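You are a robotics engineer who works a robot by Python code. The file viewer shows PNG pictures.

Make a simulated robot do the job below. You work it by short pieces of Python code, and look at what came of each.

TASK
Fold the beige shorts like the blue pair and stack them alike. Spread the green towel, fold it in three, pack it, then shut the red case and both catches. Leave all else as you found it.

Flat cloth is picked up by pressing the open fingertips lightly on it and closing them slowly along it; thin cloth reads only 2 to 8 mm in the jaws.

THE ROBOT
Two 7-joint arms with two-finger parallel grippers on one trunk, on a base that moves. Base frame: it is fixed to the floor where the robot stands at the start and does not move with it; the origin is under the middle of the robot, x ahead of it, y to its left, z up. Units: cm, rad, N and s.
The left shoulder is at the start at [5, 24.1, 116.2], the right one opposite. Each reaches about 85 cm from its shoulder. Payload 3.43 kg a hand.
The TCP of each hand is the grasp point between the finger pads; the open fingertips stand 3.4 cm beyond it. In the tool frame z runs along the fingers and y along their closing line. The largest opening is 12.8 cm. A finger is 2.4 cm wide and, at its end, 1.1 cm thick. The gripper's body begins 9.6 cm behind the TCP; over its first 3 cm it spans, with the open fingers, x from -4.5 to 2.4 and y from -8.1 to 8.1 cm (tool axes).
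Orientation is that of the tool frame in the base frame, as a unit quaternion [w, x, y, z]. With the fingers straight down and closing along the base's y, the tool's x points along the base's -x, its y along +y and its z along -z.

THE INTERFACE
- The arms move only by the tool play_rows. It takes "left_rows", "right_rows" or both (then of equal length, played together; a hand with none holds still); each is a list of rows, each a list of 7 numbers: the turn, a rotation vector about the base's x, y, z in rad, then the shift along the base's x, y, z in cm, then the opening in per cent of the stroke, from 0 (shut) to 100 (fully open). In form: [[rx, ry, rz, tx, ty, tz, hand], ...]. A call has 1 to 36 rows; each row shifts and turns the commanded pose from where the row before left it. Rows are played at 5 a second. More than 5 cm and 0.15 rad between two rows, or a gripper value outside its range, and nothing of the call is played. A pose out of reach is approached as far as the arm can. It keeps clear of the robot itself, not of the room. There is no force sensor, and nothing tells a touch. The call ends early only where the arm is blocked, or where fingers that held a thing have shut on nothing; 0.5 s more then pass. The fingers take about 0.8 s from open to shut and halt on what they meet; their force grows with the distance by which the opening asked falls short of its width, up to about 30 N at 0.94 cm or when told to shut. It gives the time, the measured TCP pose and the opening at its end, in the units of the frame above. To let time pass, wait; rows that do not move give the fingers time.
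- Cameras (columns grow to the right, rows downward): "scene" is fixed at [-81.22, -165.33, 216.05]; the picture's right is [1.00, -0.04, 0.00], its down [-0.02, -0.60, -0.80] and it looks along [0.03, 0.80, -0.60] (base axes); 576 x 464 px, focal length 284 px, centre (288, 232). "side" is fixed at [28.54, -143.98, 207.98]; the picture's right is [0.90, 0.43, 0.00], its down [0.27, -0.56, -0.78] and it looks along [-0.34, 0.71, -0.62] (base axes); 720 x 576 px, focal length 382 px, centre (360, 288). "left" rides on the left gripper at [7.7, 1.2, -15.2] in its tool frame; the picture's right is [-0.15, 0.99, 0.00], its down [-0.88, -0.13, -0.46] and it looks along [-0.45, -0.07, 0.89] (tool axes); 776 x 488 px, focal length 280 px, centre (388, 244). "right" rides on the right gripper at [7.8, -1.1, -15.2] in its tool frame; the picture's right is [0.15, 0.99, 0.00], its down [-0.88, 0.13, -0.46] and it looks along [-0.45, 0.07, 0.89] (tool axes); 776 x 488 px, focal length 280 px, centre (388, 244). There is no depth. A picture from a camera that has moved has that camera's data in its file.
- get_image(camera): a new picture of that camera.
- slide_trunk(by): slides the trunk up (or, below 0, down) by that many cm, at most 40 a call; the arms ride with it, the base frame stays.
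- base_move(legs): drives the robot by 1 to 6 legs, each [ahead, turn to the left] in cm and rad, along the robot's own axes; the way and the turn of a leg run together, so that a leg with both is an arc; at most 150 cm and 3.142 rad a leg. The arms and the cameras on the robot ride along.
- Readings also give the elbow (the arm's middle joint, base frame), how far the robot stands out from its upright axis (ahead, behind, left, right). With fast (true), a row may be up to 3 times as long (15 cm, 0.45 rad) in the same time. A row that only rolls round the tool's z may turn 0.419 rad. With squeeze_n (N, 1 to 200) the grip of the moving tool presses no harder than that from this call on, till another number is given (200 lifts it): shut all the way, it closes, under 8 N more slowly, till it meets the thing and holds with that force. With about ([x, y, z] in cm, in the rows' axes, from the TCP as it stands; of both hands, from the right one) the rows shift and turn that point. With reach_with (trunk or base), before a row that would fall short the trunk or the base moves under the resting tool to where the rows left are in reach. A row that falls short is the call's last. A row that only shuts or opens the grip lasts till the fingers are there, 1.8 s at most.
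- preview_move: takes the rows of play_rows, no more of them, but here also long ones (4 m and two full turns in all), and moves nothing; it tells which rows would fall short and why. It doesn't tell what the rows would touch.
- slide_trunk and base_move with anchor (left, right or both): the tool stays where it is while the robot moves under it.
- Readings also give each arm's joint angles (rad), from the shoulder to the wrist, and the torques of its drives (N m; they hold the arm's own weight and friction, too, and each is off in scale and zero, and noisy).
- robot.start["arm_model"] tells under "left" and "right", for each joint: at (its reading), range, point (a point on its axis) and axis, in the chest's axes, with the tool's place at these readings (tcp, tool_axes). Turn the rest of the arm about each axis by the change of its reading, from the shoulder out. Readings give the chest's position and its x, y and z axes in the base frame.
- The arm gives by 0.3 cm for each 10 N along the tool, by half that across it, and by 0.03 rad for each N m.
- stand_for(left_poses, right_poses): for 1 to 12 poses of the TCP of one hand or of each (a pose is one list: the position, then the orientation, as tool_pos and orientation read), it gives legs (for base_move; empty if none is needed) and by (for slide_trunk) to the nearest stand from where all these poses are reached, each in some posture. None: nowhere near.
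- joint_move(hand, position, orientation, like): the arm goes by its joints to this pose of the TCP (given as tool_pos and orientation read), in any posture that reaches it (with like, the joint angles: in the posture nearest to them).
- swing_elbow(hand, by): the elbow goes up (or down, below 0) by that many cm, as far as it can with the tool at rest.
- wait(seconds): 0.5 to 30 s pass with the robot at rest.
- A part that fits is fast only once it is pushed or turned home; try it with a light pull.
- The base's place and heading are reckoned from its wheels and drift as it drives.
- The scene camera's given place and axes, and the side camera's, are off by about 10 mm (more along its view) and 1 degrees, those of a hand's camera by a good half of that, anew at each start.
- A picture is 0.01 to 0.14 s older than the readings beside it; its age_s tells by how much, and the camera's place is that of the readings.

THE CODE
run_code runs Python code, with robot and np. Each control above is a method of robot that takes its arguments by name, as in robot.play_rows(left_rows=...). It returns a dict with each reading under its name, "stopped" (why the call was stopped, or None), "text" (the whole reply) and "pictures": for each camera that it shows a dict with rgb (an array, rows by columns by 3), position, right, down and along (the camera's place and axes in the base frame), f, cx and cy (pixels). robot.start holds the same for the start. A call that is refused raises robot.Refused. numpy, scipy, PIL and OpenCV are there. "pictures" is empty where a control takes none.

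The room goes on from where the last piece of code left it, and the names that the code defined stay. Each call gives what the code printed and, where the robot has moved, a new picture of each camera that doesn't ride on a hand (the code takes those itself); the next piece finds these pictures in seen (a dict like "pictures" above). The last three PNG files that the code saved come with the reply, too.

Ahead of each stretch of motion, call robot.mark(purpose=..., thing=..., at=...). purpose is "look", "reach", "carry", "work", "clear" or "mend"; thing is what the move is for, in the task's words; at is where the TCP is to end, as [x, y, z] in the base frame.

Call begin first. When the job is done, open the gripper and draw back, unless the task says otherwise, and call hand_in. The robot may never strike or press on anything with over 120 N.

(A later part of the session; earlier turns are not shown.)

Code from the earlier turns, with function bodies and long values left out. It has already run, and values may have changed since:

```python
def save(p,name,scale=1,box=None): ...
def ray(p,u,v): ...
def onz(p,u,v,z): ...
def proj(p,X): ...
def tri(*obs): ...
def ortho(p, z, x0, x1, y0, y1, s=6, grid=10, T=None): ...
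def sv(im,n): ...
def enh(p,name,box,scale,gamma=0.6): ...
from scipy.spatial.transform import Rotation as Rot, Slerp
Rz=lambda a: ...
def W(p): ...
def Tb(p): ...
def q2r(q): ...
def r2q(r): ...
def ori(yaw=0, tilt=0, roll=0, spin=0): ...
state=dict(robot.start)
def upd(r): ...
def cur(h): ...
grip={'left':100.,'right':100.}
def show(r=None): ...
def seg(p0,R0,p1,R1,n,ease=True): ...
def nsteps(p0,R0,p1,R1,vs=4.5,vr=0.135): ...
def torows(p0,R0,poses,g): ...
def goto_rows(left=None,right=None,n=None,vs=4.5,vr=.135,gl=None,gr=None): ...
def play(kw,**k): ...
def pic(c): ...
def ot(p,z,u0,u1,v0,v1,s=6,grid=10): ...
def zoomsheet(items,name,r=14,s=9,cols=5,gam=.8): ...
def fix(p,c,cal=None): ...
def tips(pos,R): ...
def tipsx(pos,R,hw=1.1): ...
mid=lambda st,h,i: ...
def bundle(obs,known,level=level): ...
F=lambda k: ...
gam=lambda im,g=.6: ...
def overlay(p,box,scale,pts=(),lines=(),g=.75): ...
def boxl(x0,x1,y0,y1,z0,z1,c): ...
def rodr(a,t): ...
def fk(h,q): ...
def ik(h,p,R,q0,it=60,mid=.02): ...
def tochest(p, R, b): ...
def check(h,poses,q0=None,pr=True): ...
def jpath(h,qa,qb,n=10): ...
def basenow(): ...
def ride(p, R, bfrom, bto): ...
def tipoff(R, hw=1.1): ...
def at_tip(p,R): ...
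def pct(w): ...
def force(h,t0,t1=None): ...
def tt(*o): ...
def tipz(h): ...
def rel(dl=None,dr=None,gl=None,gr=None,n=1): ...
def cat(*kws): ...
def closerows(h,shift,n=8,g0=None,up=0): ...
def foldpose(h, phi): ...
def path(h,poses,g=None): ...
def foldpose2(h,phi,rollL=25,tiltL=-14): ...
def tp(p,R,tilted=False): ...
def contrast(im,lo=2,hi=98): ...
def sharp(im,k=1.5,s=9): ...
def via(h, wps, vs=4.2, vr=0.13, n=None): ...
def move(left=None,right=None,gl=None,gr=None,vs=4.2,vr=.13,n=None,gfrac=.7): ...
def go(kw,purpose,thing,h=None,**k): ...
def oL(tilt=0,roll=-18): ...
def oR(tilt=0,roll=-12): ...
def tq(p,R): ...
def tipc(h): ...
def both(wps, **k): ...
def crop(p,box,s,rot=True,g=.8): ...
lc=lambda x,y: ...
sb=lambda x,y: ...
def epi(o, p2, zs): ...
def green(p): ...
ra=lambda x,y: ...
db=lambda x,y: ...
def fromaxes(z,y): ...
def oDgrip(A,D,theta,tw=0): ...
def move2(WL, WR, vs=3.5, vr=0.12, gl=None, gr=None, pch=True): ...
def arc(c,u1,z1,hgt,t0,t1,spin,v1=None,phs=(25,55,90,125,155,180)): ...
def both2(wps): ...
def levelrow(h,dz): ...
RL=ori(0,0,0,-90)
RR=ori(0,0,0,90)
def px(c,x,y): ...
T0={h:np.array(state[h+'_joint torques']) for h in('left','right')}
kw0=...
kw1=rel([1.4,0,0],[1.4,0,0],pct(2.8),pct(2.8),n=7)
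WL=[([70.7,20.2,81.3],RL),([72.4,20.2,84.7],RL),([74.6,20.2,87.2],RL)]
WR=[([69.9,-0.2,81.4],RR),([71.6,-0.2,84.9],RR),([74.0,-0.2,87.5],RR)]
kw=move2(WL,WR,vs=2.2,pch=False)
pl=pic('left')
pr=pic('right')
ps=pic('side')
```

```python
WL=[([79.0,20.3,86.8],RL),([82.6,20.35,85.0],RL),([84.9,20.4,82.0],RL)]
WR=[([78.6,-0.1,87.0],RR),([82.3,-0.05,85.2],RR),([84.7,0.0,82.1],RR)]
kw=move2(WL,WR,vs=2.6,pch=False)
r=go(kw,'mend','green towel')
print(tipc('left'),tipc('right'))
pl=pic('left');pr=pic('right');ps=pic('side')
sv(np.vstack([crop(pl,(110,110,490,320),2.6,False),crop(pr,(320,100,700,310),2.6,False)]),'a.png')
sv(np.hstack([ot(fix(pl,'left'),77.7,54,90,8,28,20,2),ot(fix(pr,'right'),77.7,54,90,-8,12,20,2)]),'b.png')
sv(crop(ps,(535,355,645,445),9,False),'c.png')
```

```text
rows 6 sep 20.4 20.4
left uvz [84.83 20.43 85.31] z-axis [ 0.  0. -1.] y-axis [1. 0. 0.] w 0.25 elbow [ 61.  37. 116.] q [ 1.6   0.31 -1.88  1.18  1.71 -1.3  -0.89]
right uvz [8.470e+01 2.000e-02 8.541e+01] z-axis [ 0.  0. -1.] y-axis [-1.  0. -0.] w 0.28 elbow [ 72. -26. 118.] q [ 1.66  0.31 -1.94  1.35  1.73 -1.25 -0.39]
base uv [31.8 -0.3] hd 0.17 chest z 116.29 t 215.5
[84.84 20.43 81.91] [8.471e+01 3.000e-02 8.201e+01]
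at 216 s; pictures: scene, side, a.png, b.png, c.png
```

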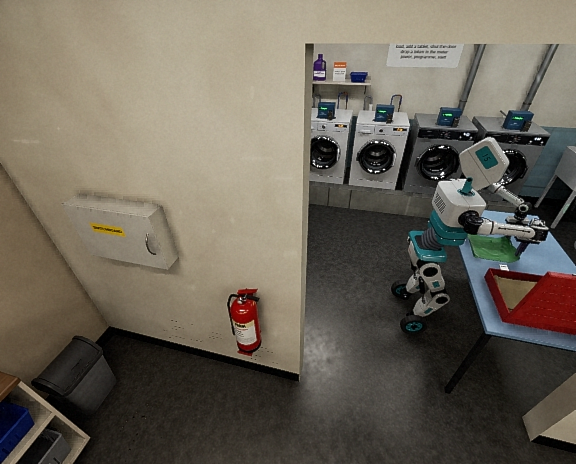

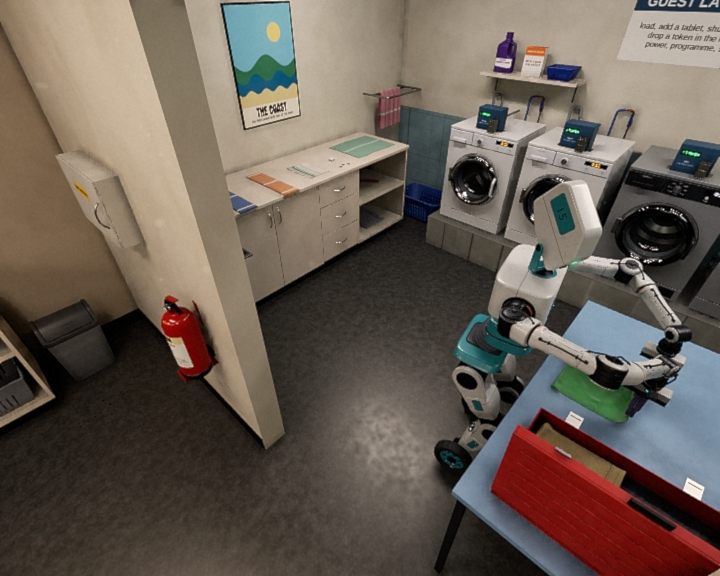

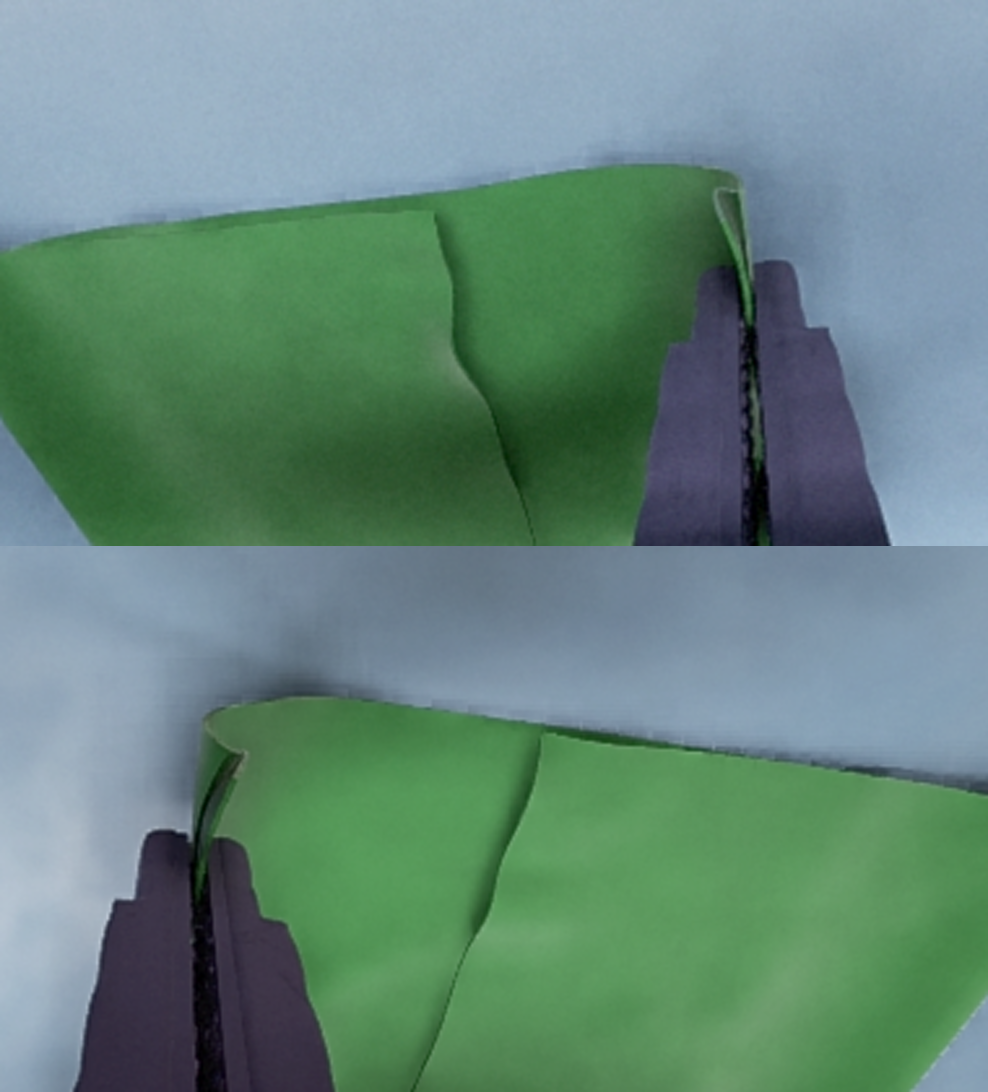

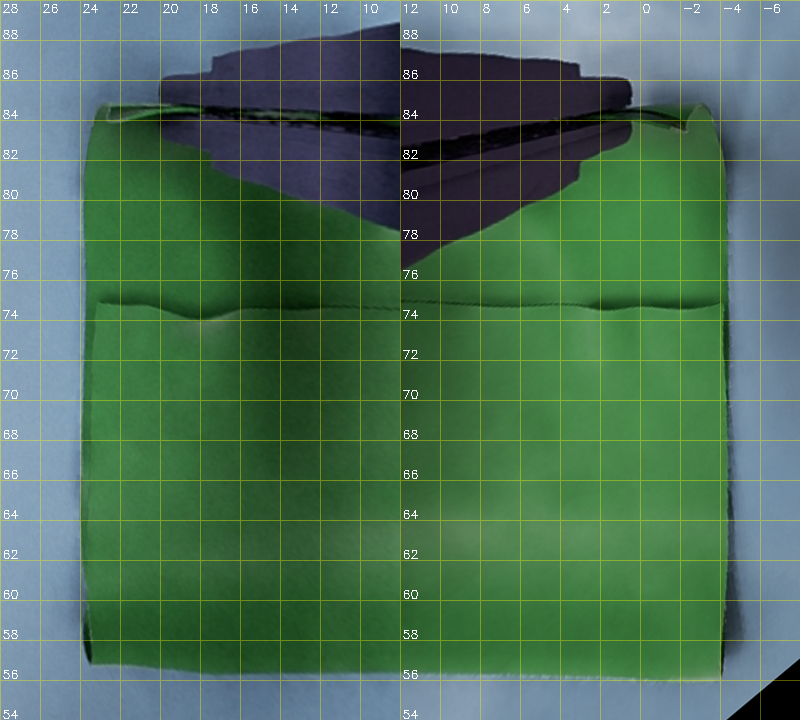

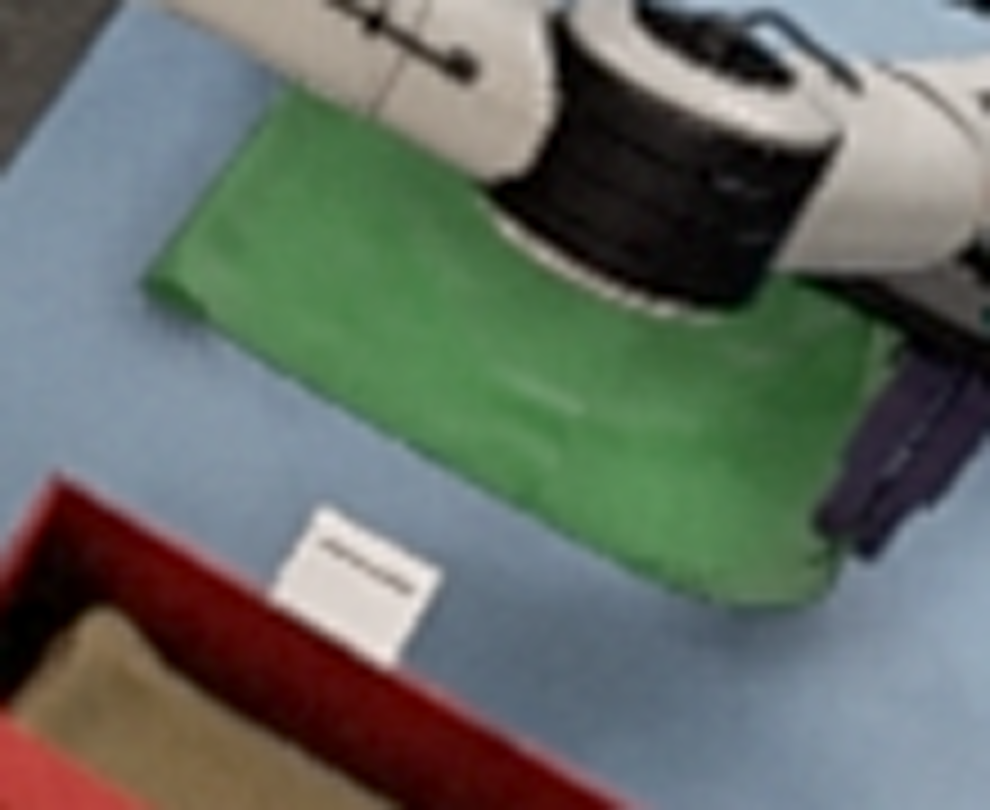

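```python
def circ(uc,R,els,v0,v1,spin):
    return [([uc-R*np.cos(np.radians(e)),v0+(v1-v0)*(i+1)/len(els),78.25+R*np.sin(np.radians(e))],ori(0,0,0,spin)) for i,e in enumerate(els)]
WL=circ(75.7,10.4,[135,110,85,60],20.4,20.15,-90)
WR=circ(75.6,10.7,[135,110,85,60],0,-0.25,90)
kw=move2(WL,WR,vs=2.6,pch=False)
r=go(kw,'work','green towel')
print(tipc('left'),tipc('right'))
pl=pic('left');pr=pic('right');ps=pic('side')
sv(np.vstack([crop(pl,(230,90,610,300),2.6,False),crop(pr,(200,80,580,290),2.6,False)]),'a.png')
sv(np.hstack([ot(fix(pl,'left'),77.9,54,82,8,28,25,2),ot(fix(pr,'right'),77.9,54,82,-8,12,25,2)]),'b.png')
sv(crop(ps,(535,345,635,435),9,False),'c.png')
```

```text
rows 9 sep 20.4 20.4
left uvz [70.53 20.18 90.7 ] z-axis [-0. -0. -1.] y-axis [ 1. -0. -0.] w 0.25 elbow [ 55.  45. 121.] q [ 1.77  0.62 -1.88  1.92  1.67 -1.34 -0.49]
right uvz [70.21 -0.29 90.97] z-axis [ 0. -0. -1.] y-axis [-1. -0. -0.] w 0.28 elbow [ 71. -29. 123.] q [ 1.84  0.42 -1.92  1.96  1.72 -1.26  0.08]
base uv [31.8 -0.3] hd 0.17 chest z 116.33 t 218.0
[70.52 20.17 87.3 ] [70.21 -0.3  87.57]
at 218 s; pictures: scene, side, a.png, b.png, c.png
```

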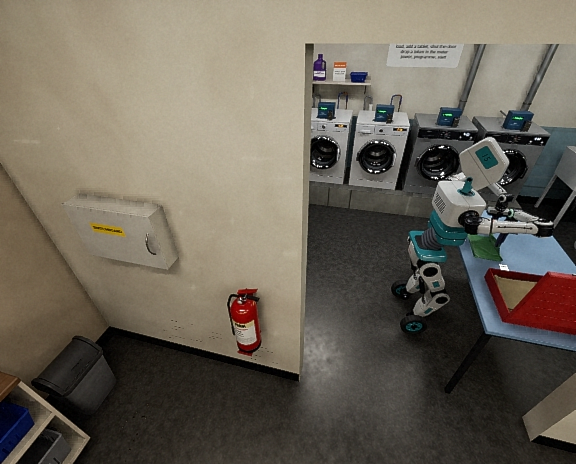

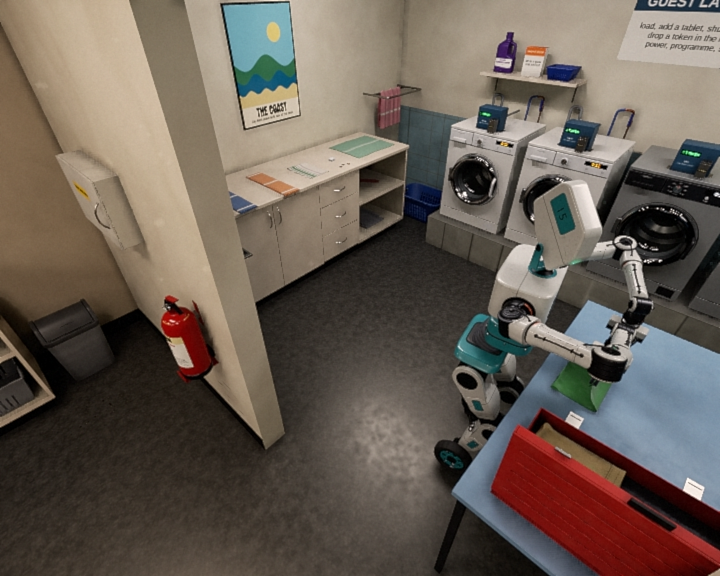

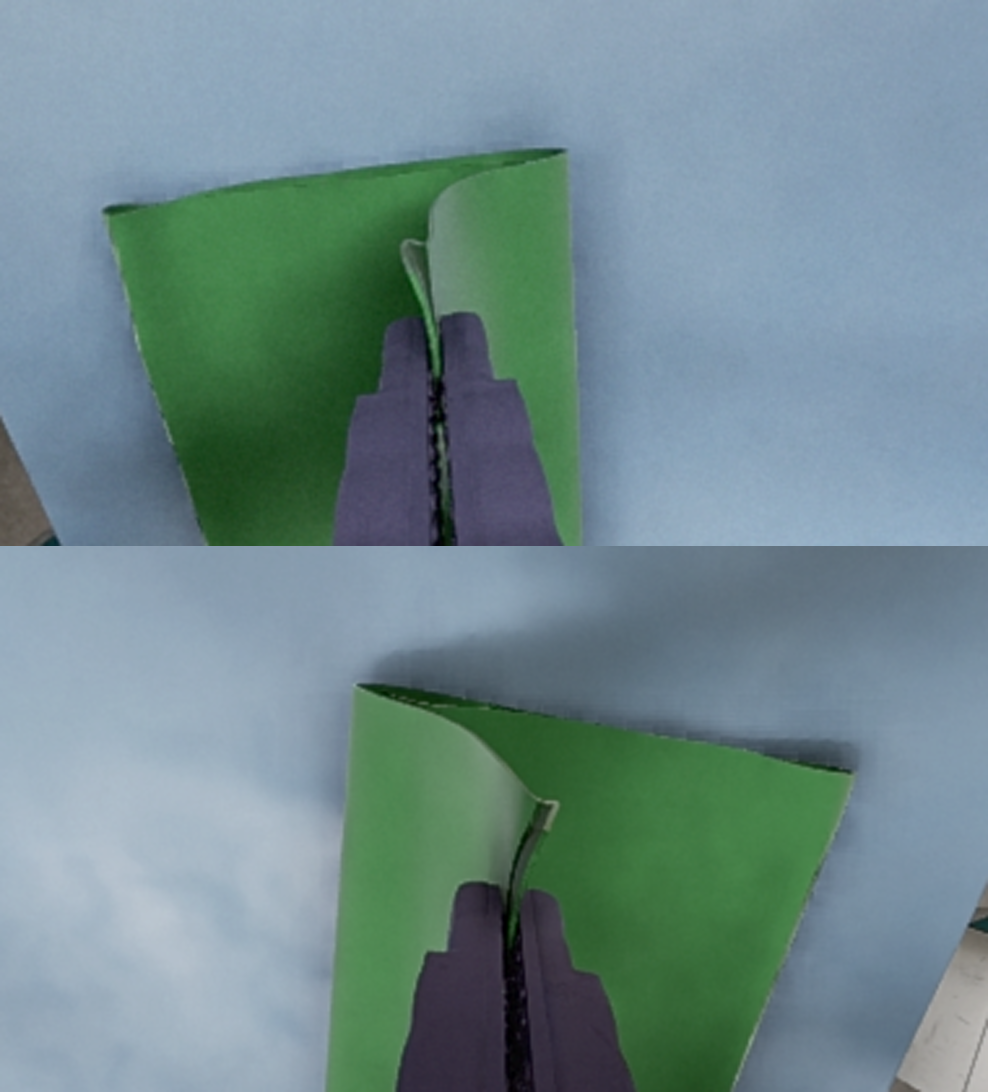

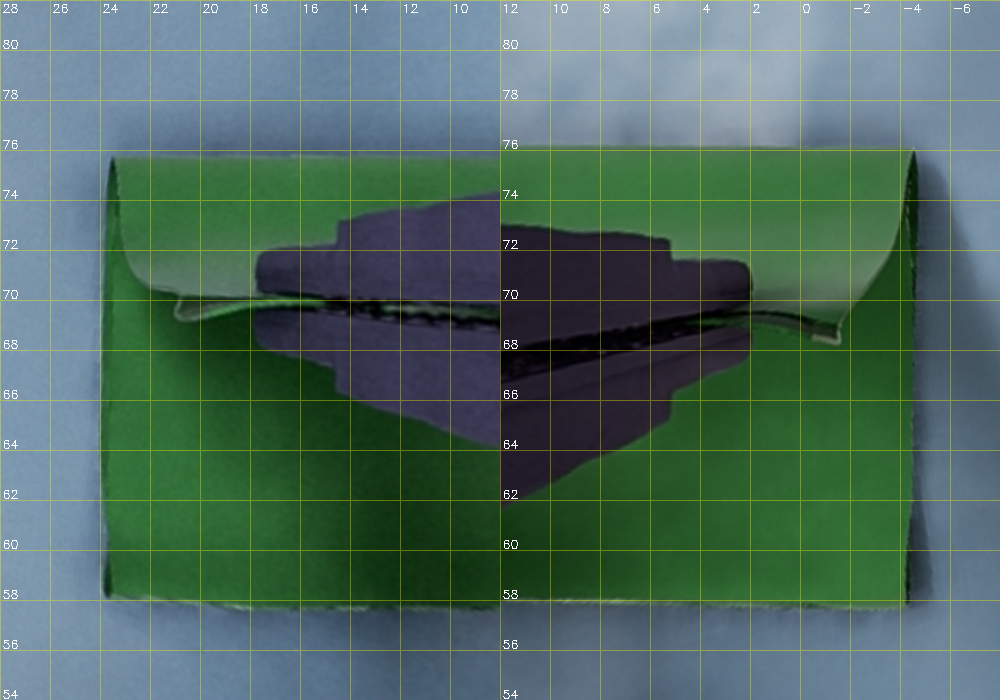

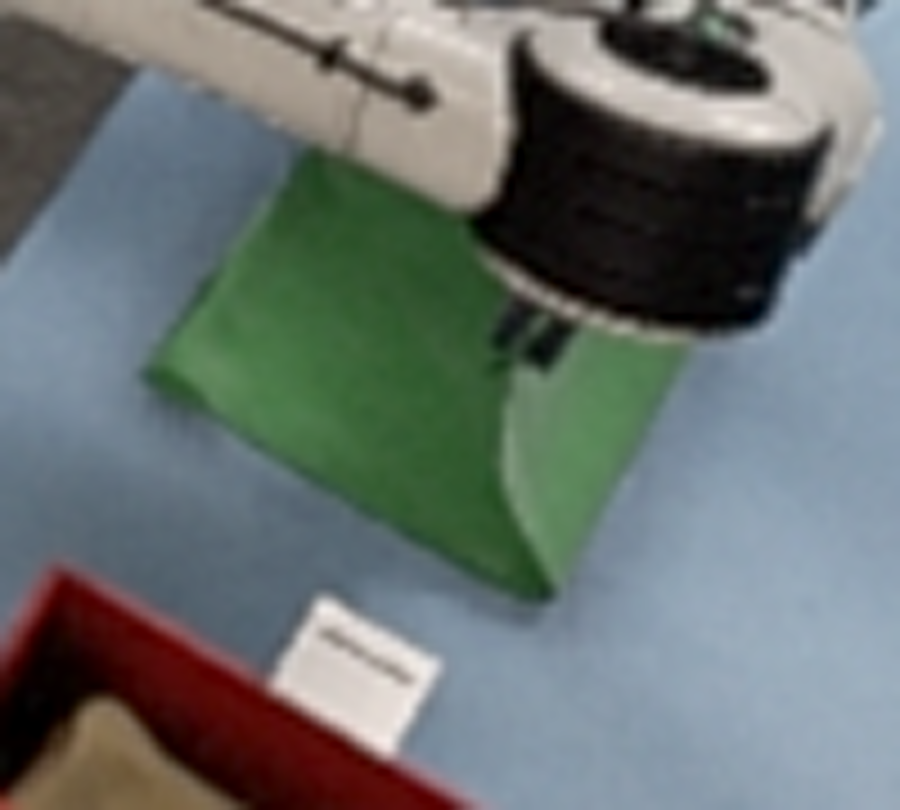

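```python
WL=[([68.0,20.15,84.6],RL),([66.5,20.1,81.6],RL),([66.1,20.1,79.2],RL)]
WR=[([67.9,-0.3,84.8],RR),([66.5,-0.35,81.7],RR),([66.1,-0.35,79.25],RR)]
kw=move2(WL,WR,vs=2.2,pch=False)
kw3={h+'_rows':[[0,0,0,*map(float,W(np.array([d,0,0]))),float(pct(w))] for d,w in((0,1.3),(-0.5,2.0),(-0.45,2.6),(-0.35,2.6))] for h in('left','right')}
r=go(cat(kw,kw3),'work','green towel')
print(tipc('left'),tipc('right'))
pl=pic('left');pr=pic('right');ps=pic('side')
sv(np.vstack([crop(pl,(260,120,580,300),3,False),crop(pr,(220,110,540,290),3,False)]),'a.png')
sv(np.hstack([ot(fix(pl,'left'),78.3,54,82,8,28,25,2),ot(fix(pr,'right'),78.3,54,82,-8,12,25,2)]),'b.png')
sv(crop(ps,(535,345,635,435),9,False),'c.png')
```

```text
rows 6 sep 20.4 20.5
left uvz [64.85 20.1  82.57] z-axis [-0. -0. -1.] y-axis [ 1.  0. -0.] w 2.55 elbow [ 55.  46. 117.] q [ 1.65  0.66 -2.01  2.09  1.42 -1.2  -0.3 ]
right uvz [64.8  -0.36 82.61] z-axis [-0.  0. -1.] y-axis [-1.  0.  0.] w 2.58 elbow [ 72. -27. 119.] q [ 1.7   0.34 -2.05  2.07  1.47 -1.13  0.33]
base uv [31.8 -0.3] hd 0.17 chest z 116.25 t 221.0
[64.84 20.1  79.17] [64.79 -0.35 79.21]
at 221 s; pictures: scene, side, a.png, b.png, c.png
```

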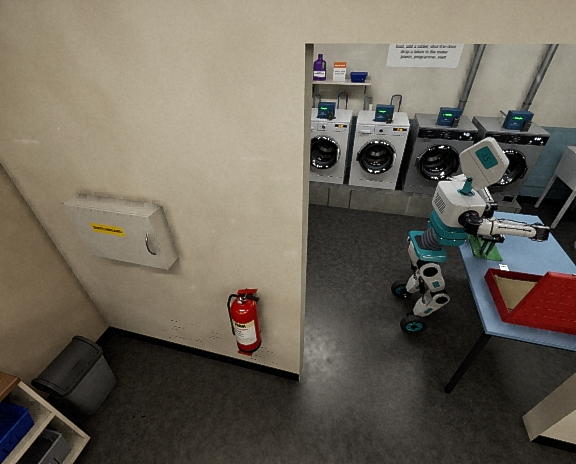

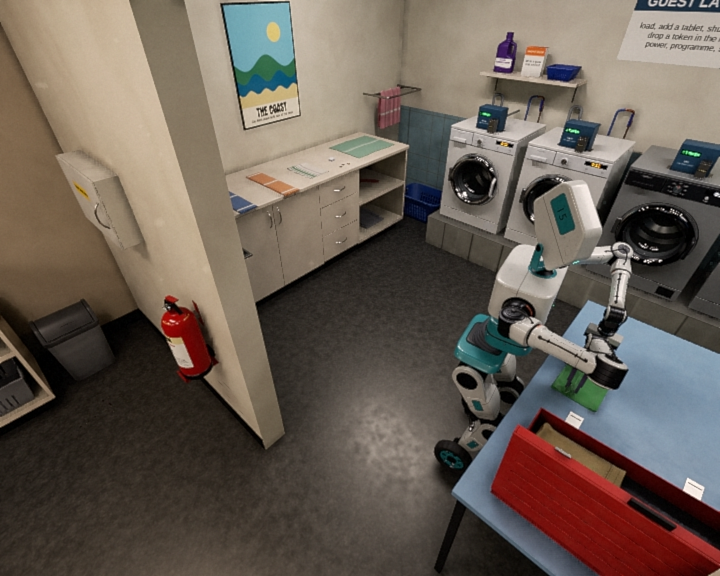

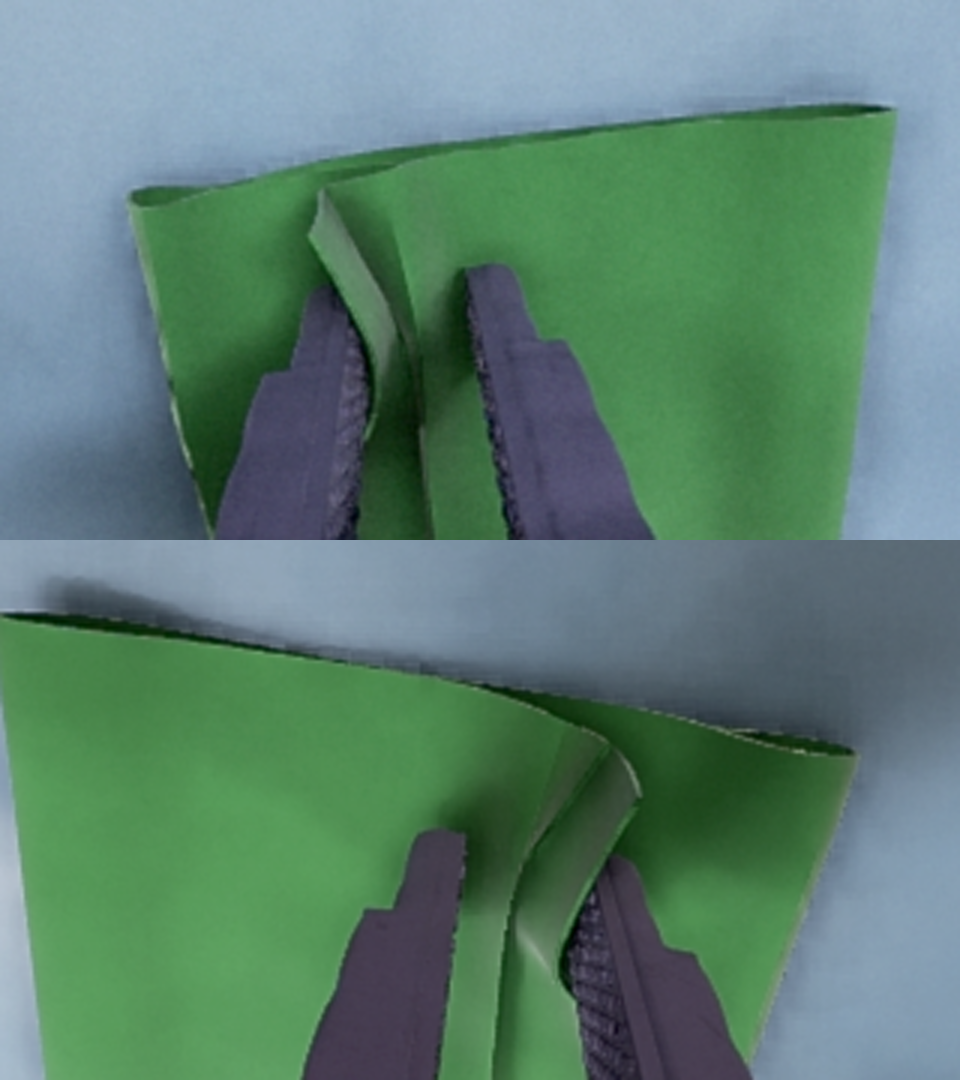

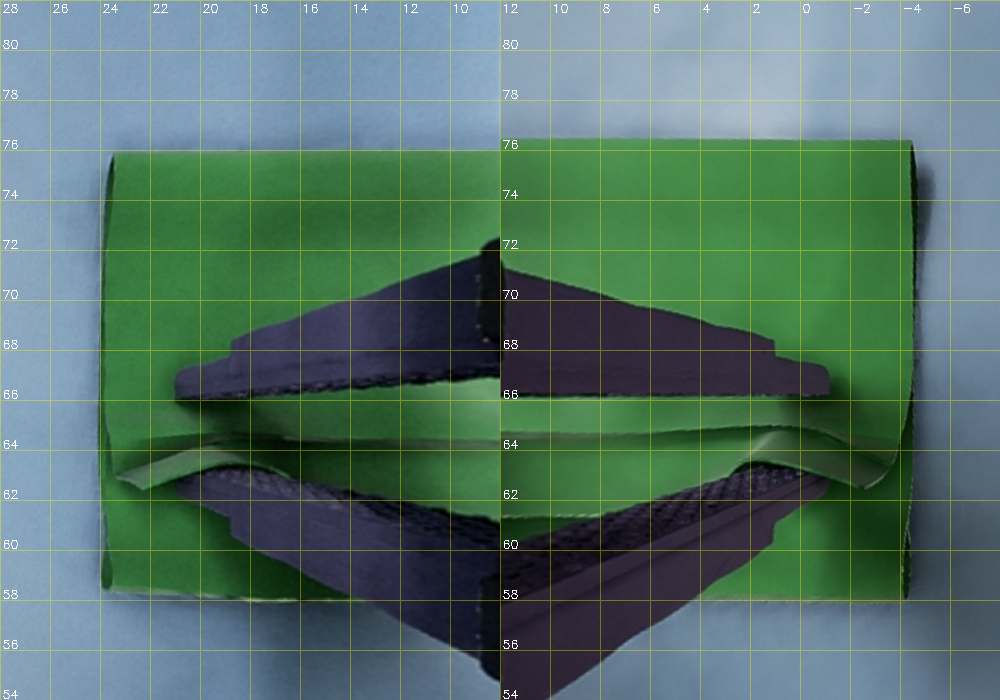

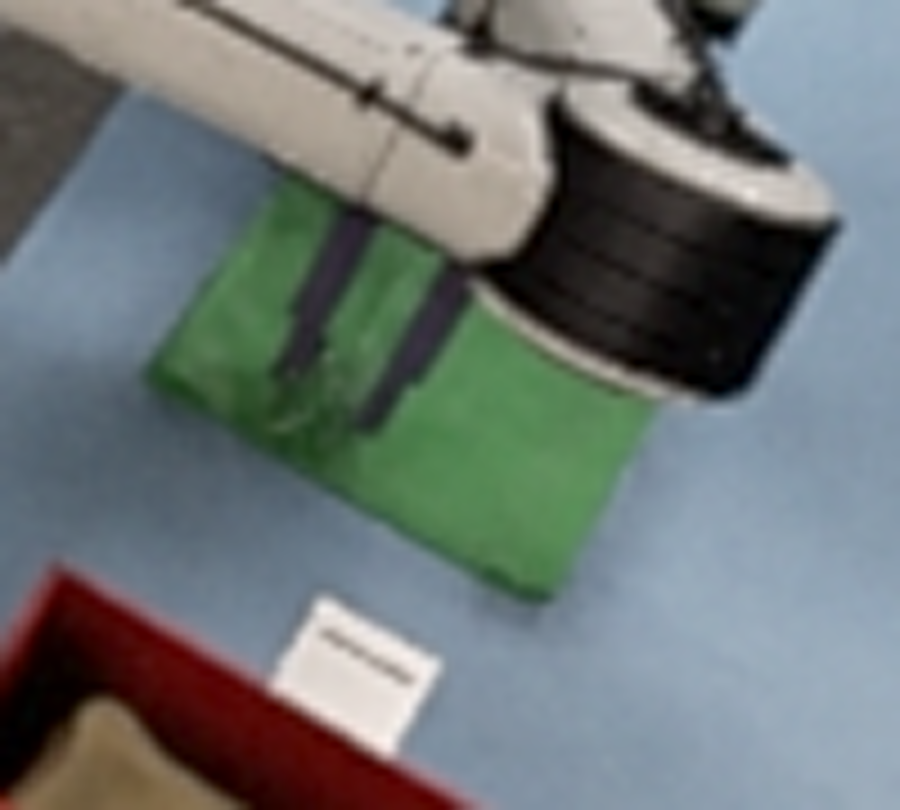

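```python
kw={h+'_rows':[[0,0,0,*map(float,W(np.array([d,0,z]))),float(pct(w))] for d,z,w in((-0.3,0,4.2),(-0.8,0.2,5.8),(-0.9,0.4,7.4),(-0.9,0.6,8.0),(-0.5,0.9,8.0),(0,0.9,8.0))] for h in('left','right')}
r=go(kw,'clear','green towel')
print(tipc('left'),tipc('right'))
pl=pic('left');pr=pic('right');ps=pic('side')
sv(np.vstack([crop(pl,(290,110,610,290),3,False),crop(pr,(200,100,520,280),3,False)]),'a.png')
sv(np.hstack([ot(fix(pl,'left'),78.3,54,82,8,28,25,2),ot(fix(pr,'right'),78.3,54,82,-8,12,25,2)]),'b.png')
sv(crop(ps,(535,345,635,435),9,False),'c.png')
```

```text
left uvz [61.43 20.05 85.59] z-axis [ 0.  0. -1.] y-axis [1. 0. 0.] w 8.0 elbow [ 53.  47. 119.] q [ 1.7   0.72 -1.98  2.24  1.44 -1.25 -0.22]
right uvz [61.4  -0.34 85.66] z-axis [-0.  0. -1.] y-axis [-1.  0.  0.] w 8.0 elbow [ 71. -26. 121.] q [ 1.76  0.33 -2.    2.19  1.5  -1.17  0.44]
base uv [31.8 -0.3] hd 0.17 chest z 116.41 t 222.6
[61.43 20.05 82.19] [61.39 -0.32 82.26]
at 223 s; pictures: scene, side, a.png, b.png, c.png
```

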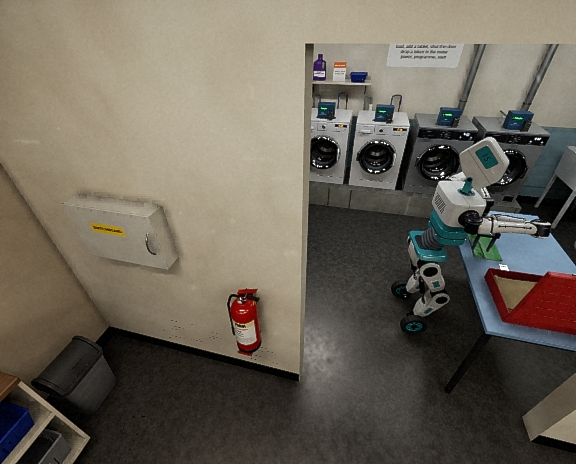

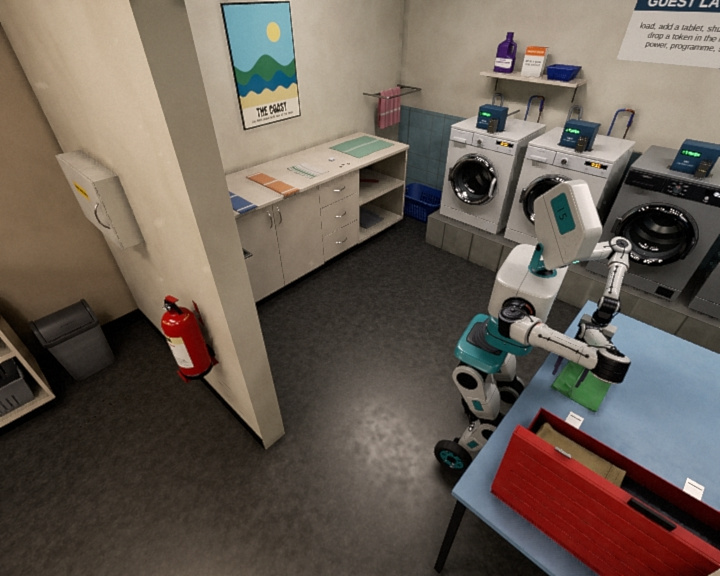

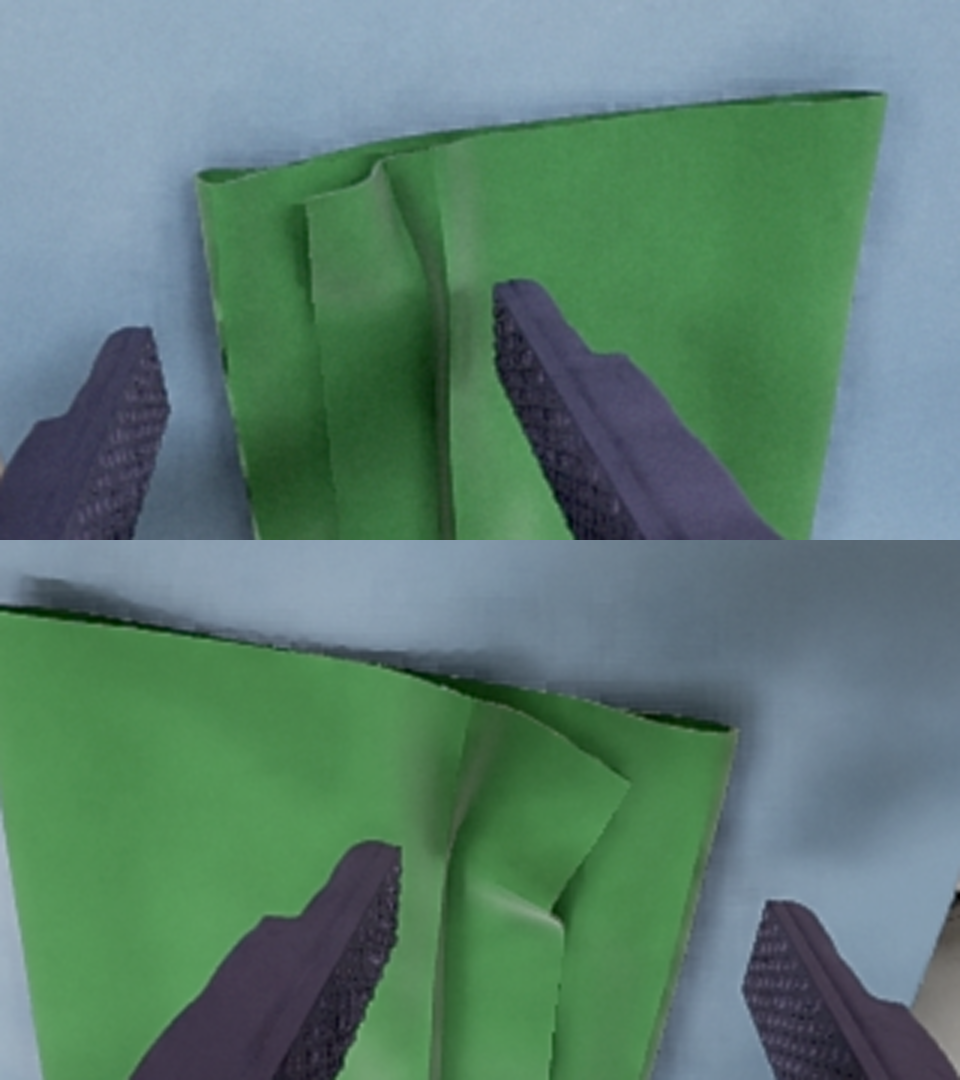

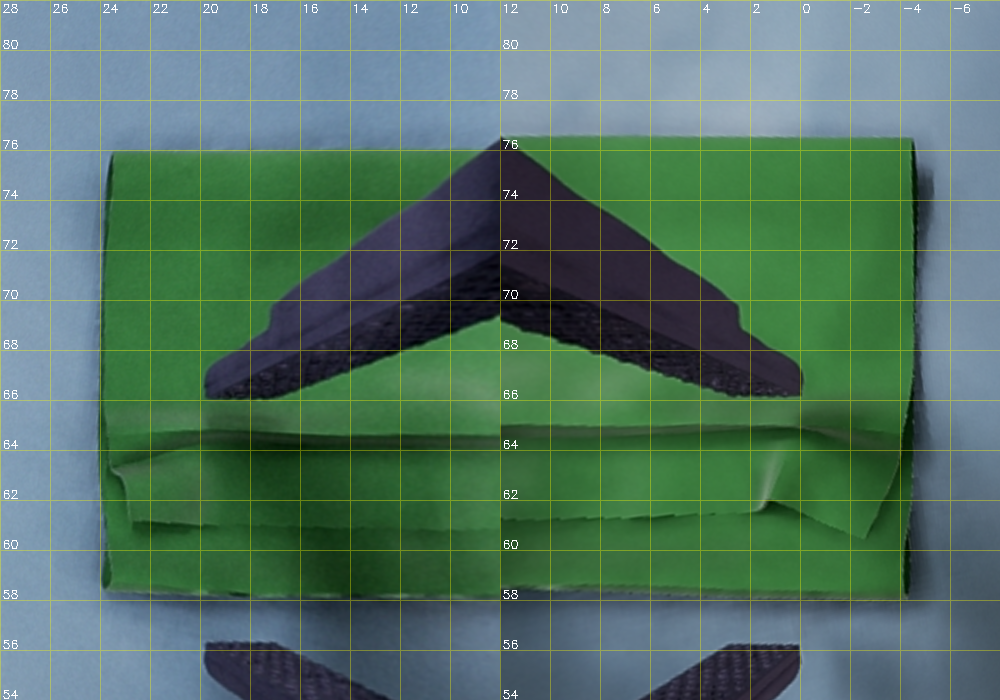

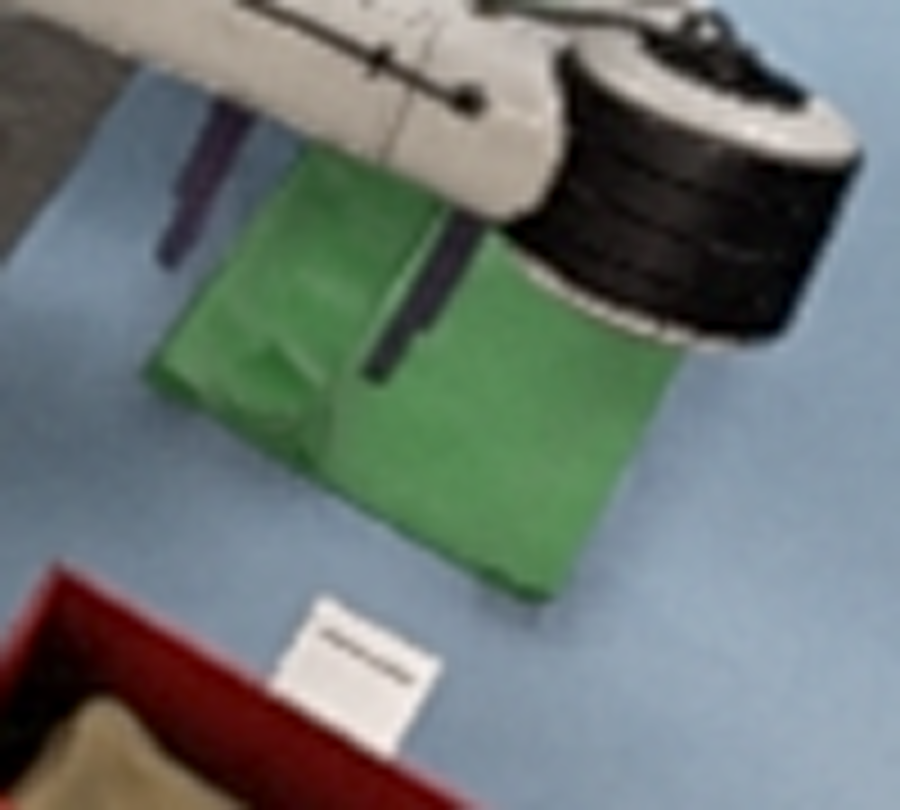

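```python
RLp=Rot.from_rotvec(W(np.array([0,0.005,0])))*RL;RRp=Rot.from_rotvec(W(np.array([0,0.005,0])))*RR
WL=[([64.4,20.1,81.8],RLp),([64.7,20.1,80.3],RLp),([64.7,20.1,78.08],RLp)]
WR=[([64.5,-0.3,81.8],RRp),([64.8,-0.3,80.3],RRp),([64.8,-0.3,78.14],RRp)]
kw=move2(WL,WR,vs=1.3)
n=len(kw['left_rows'])
for h in kw:
    for i,row in enumerate(kw[h]): row[6]=float(pct(8)+(pct(2.3)-pct(8))*min(1,(i+1)/2.5))
kw2={h+'_rows':[[0,0,0,*map(float,W(np.array([d,0,0]))),float(pct(w))] for d,w in((0,2.3),(0,2.9),(-0.3,3.5),(-0.3,4.1),(-0.3,4.7),(-0.3,5.3),(-0.3,5.9),(-0.3,5.9))] for h in('left','right')}
r=go(cat(kw,kw2),'work','green towel')
print(tipc('left'),tipc('right'))
pl=pic('left');pr=pic('right');ps=pic('side')
sv(np.vstack([crop(pl,(280,120,600,300),3,False),crop(pr,(190,110,510,290),3,False)]),'a.png')
sv(np.hstack([ot(fix(pl,'left'),78.3,54,82,8,28,25,2),ot(fix(pr,'right'),78.3,54,82,-8,12,25,2)]),'b.png')
sv(crop(ps,(535,345,635,435),9,False),'c.png')
```

```text
rows 7 sep 20.4 20.4
left uvz [62.99 20.09 81.7 ] z-axis [ 0.  0. -1.] y-axis [ 1. -0.  0.] w 5.88 elbow [ 54.  47. 117.] q [ 1.63  0.68 -2.03  2.15  1.37 -1.19 -0.25]
right uvz [63.13 -0.24 81.76] z-axis [-0. -0. -1.] y-axis [-1. -0.  0.] w 5.83 elbow [ 72. -26. 119.] q [ 1.68  0.31 -2.06  2.1   1.43 -1.12  0.39]
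base uv [31.8 -0.3] hd 0.17 chest z 116.18 t 226.2
[62.99 20.09 78.3 ] [63.12 -0.25 78.36]
at 226 s; pictures: scene, side, a.png, b.png, c.png
```

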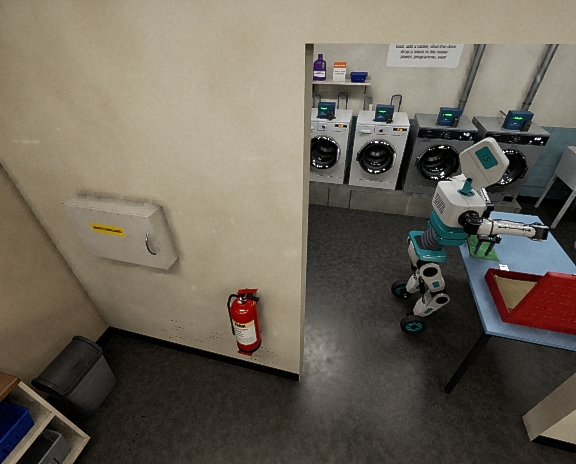

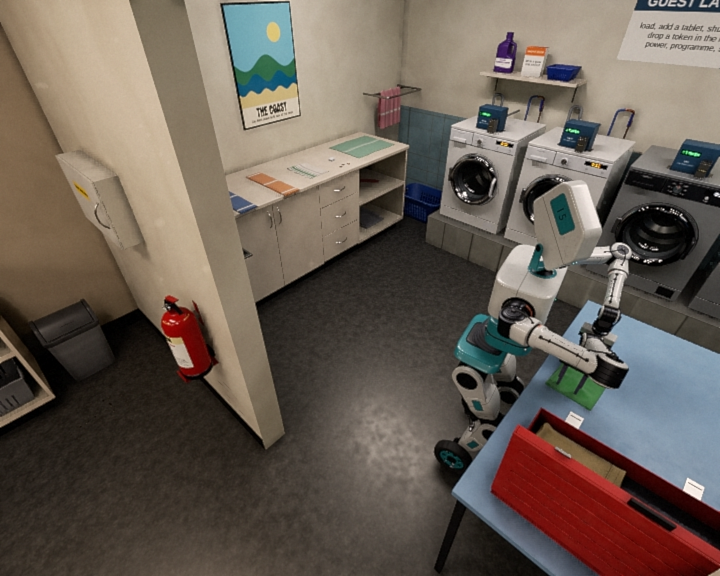

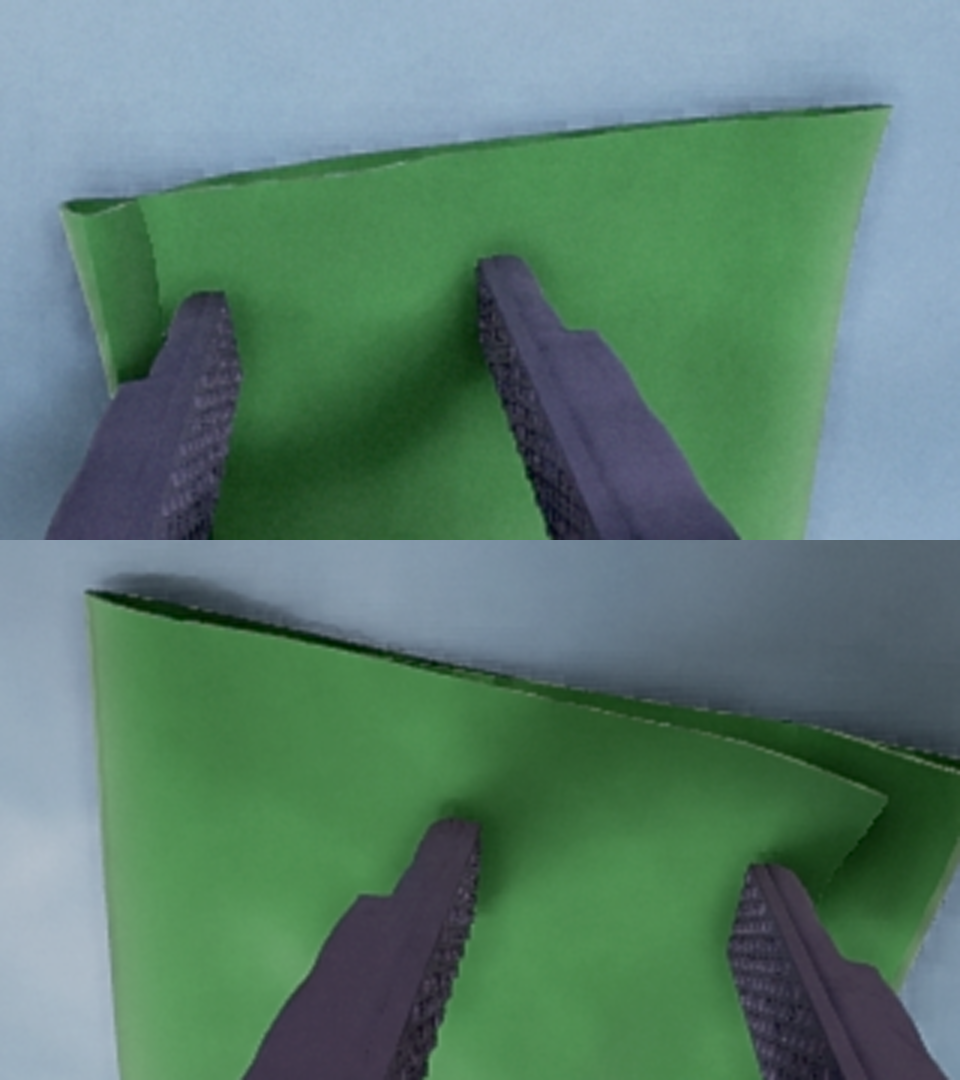

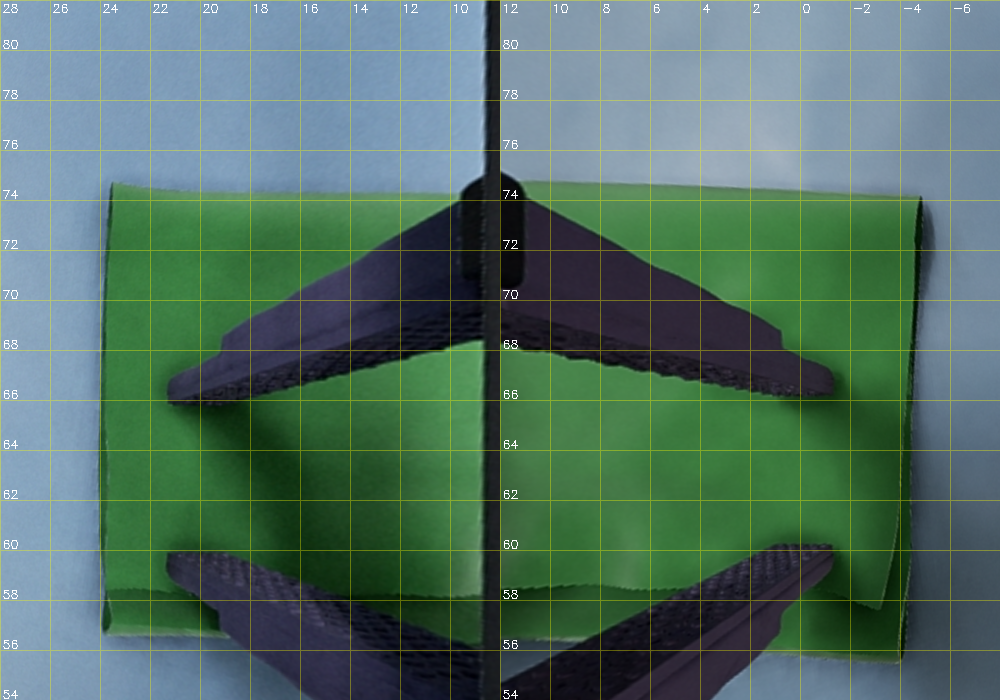

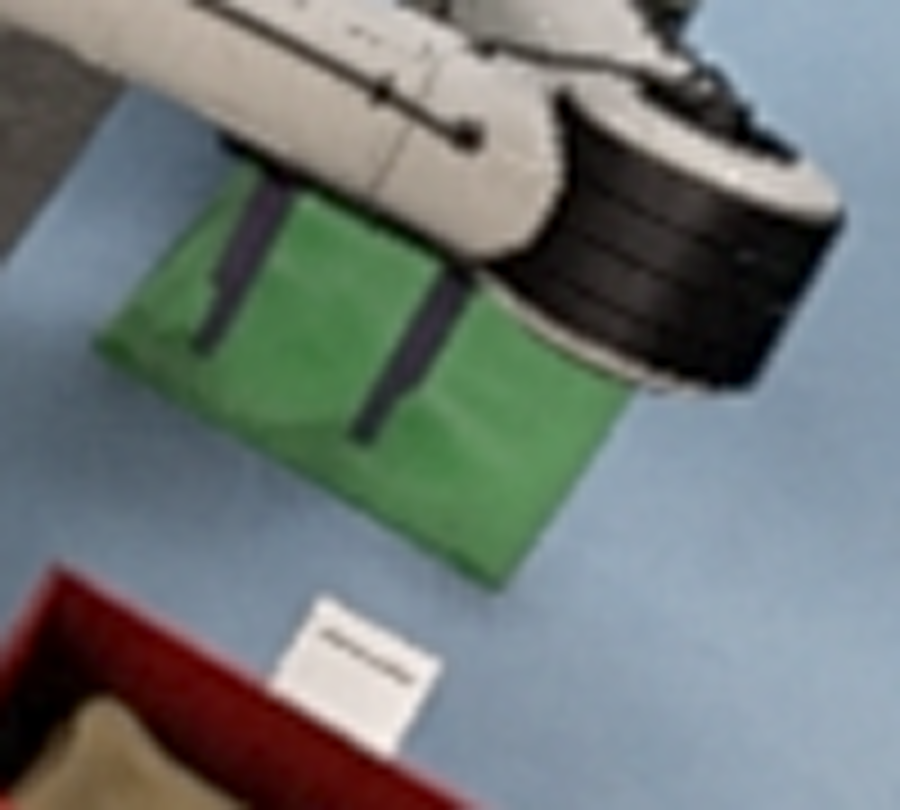

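```python
q0=np.array(state['right_joint angles'])
for hd in (28,34):
    b=(31.8,-0.3,hd,116.2)
    poses=[([65,20.3,82],0),([65,20.3,78.3],0),([66,14,92],-10),([70,4,104],-20),([85,-12,112],-30),([100,-35,112],-35),([102.5,-50,109],-35),([102.5,-54,101.5],-30),([102.5,-45,97],-25),([102.5,-37,89],-12),([102.5,-32.5,79],0)]
    check('right',[(*tq(p,ori(0,0,rl,0)),b) for p,rl in poses],q0)
    print()
```

```text
r [65. 20. 85.] (31.8, -0.3, 28, 116.2) err 0.0 q [ 1.52  0.15 -1.74  1.67  1.5  -1.4   2.02] elb [ 76.  -7. 114.] wr(chest) [39.  3. -7.] d 44
r [65. 20. 82.] (31.8, -0.3, 28, 116.2) err 0.0 q [ 1.39  0.15 -1.71  1.64  1.37 -1.42  2.  ] elb [ 76.  -7. 110.] wr(chest) [ 39.   3. -11.] d 45
r [66. 15. 95.] (31.8, -0.3, 28, 116.2) err 0.0 q [ 1.85  0.2  -1.79  1.75  1.88 -1.53  1.97] elb [ 76.  -9. 124.] wr(chest) [39.  1.  2.] d 42
r [ 70.   5. 107.] (31.8, -0.3, 28, 116.2) err 0.0 q [ 2.24  0.37 -1.93  1.77  2.22 -1.73  1.72] elb [ 73. -16. 134.] wr(chest) [40. -6. 13.] d 42
r [ 85. -10. 115.] (31.8, -0.3, 28, 116.2) err 0.0 q [ 2.51  0.55 -2.38  1.52  2.09 -1.93  1.06] elb [ 70. -24. 137.] wr(chest) [ 48. -23.  19.] d 47
r [100. -33. 115.] (31.8, -0.3, 28, 116.2) err 0.0 q [ 2.32  0.86 -2.34  1.    1.46 -1.94  0.33] elb [ 73. -31. 130.] wr(chest) [ 51. -49.  18.] d 55
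r [102. -48. 112.] (31.8, -0.3, 28, 116.2) err 0.0 q [ 2.06  1.04 -1.91  0.67  1.02 -1.82 -0.08] elb [ 73. -35. 124.] wr(chest) [ 46. -63.  15.] d 59
r [102. -52. 104.] (31.8, -0.3, 28, 116.2) err 0.0 q [ 1.83  1.13 -1.67  0.59  0.99 -1.68 -0.14] elb [ 73. -36. 120.] wr(chest) [ 44. -69.   9.] d 60
r [102. -44. 100.] (31.8, -0.3, 28, 116.2) err 0.0 q [ 1.79  1.16 -1.75  0.87  1.19 -1.72  0.14] elb [ 73. -37. 119.] wr(chest) [ 47. -63.   5.] d 57
r [102. -36.  92.] (31.8, -0.3, 28, 116.2) err 0.0 q [ 1.58  1.16 -1.61  0.93  1.39 -1.6   0.26] elb [ 73. -37. 116.] wr(chest) [ 48. -61.  -1.] d 56
r [102. -32.  82.] (31.8, -0.3, 28, 116.2) err 0.0 q [ 1.24  1.12 -1.4   0.83  1.55 -1.38  0.19] elb [ 73. -36. 112.] wr(chest) [ 47. -62. -10.] d 57

r [65. 20. 85.] (31.8, -0.3, 34, 116.2) err 0.0 q [ 1.52  0.28 -1.75  1.78  1.49 -1.39  2.1 ] elb [ 78.  -6. 114.] wr(chest) [39. -1. -7.] d 42
r [65. 20. 82.] (31.8, -0.3, 34, 116.2) err 0.0 q [ 1.38  0.28 -1.71  1.74  1.36 -1.42  2.08] elb [ 78.  -6. 110.] wr(chest) [ 39.  -1. -11.] d 42
r [66. 15. 95.] (31.8, -0.3, 34, 116.2) err 0.0 q [ 1.86  0.33 -1.81  1.85  1.88 -1.52  2.04] elb [ 78.  -8. 124.] wr(chest) [39. -3.  2.] d 40
r [ 70.   5. 107.] (31.8, -0.3, 34, 116.2) err 0.0 q [ 2.26  0.5  -1.96  1.88  2.22 -1.73  1.8 ] elb [ 75. -16. 134.] wr(chest) [ 39. -10.  13.] d 39
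r [ 85. -10. 115.] (31.8, -0.3, 34, 116.2) err 0.0 q [ 2.61  0.69 -2.45  1.63  2.07 -1.96  1.12] elb [ 71. -25. 137.] wr(chest) [ 45. -28.  19.] d 45
r [100. -33. 115.] (31.8, -0.3, 34, 116.2) err 0.0 q [ 2.5   1.03 -2.47  1.13  1.4  -1.98  0.35] elb [ 73. -33. 129.] wr(chest) [ 46. -54.  18.] d 54
r [102. -48. 112.] (31.8, -0.3, 34, 116.2) err 0.0 q [ 2.2   1.24 -1.95  0.81  0.92 -1.87 -0.08] elb [ 74. -36. 123.] wr(chest) [ 39. -68.  15.] d 58
r [102. -52. 104.] (31.8, -0.3, 34, 116.2) err 0.0 q [ 1.9   1.34 -1.66  0.72  0.91 -1.73 -0.14] elb [ 73. -37. 119.] wr(chest) [ 36. -73.   9.] d 58
r [102. -44. 100.] (31.8, -0.3, 34, 116.2) err 0.0 q [ 1.81  1.36 -1.7   0.98  1.12 -1.77  0.14] elb [ 73. -38. 118.] wr(chest) [ 40. -67.   5.] d 56
r [102. -36.  92.] (31.8, -0.3, 34, 116.2) err 0.0 q [ 1.54  1.36 -1.56  1.05  1.37 -1.61  0.27] elb [ 73. -38. 116.] wr(chest) [ 41. -65.  -1.] d 55
r [102. -32.  82.] (31.8, -0.3, 34, 116.2) err 0.0 q [ 1.17  1.31 -1.39  0.95  1.61 -1.34  0.22] elb [ 74. -37. 113.] wr(chest) [ 41. -66. -10.] d 56
at 226 s; pictures: none, as the robot has not moved
```

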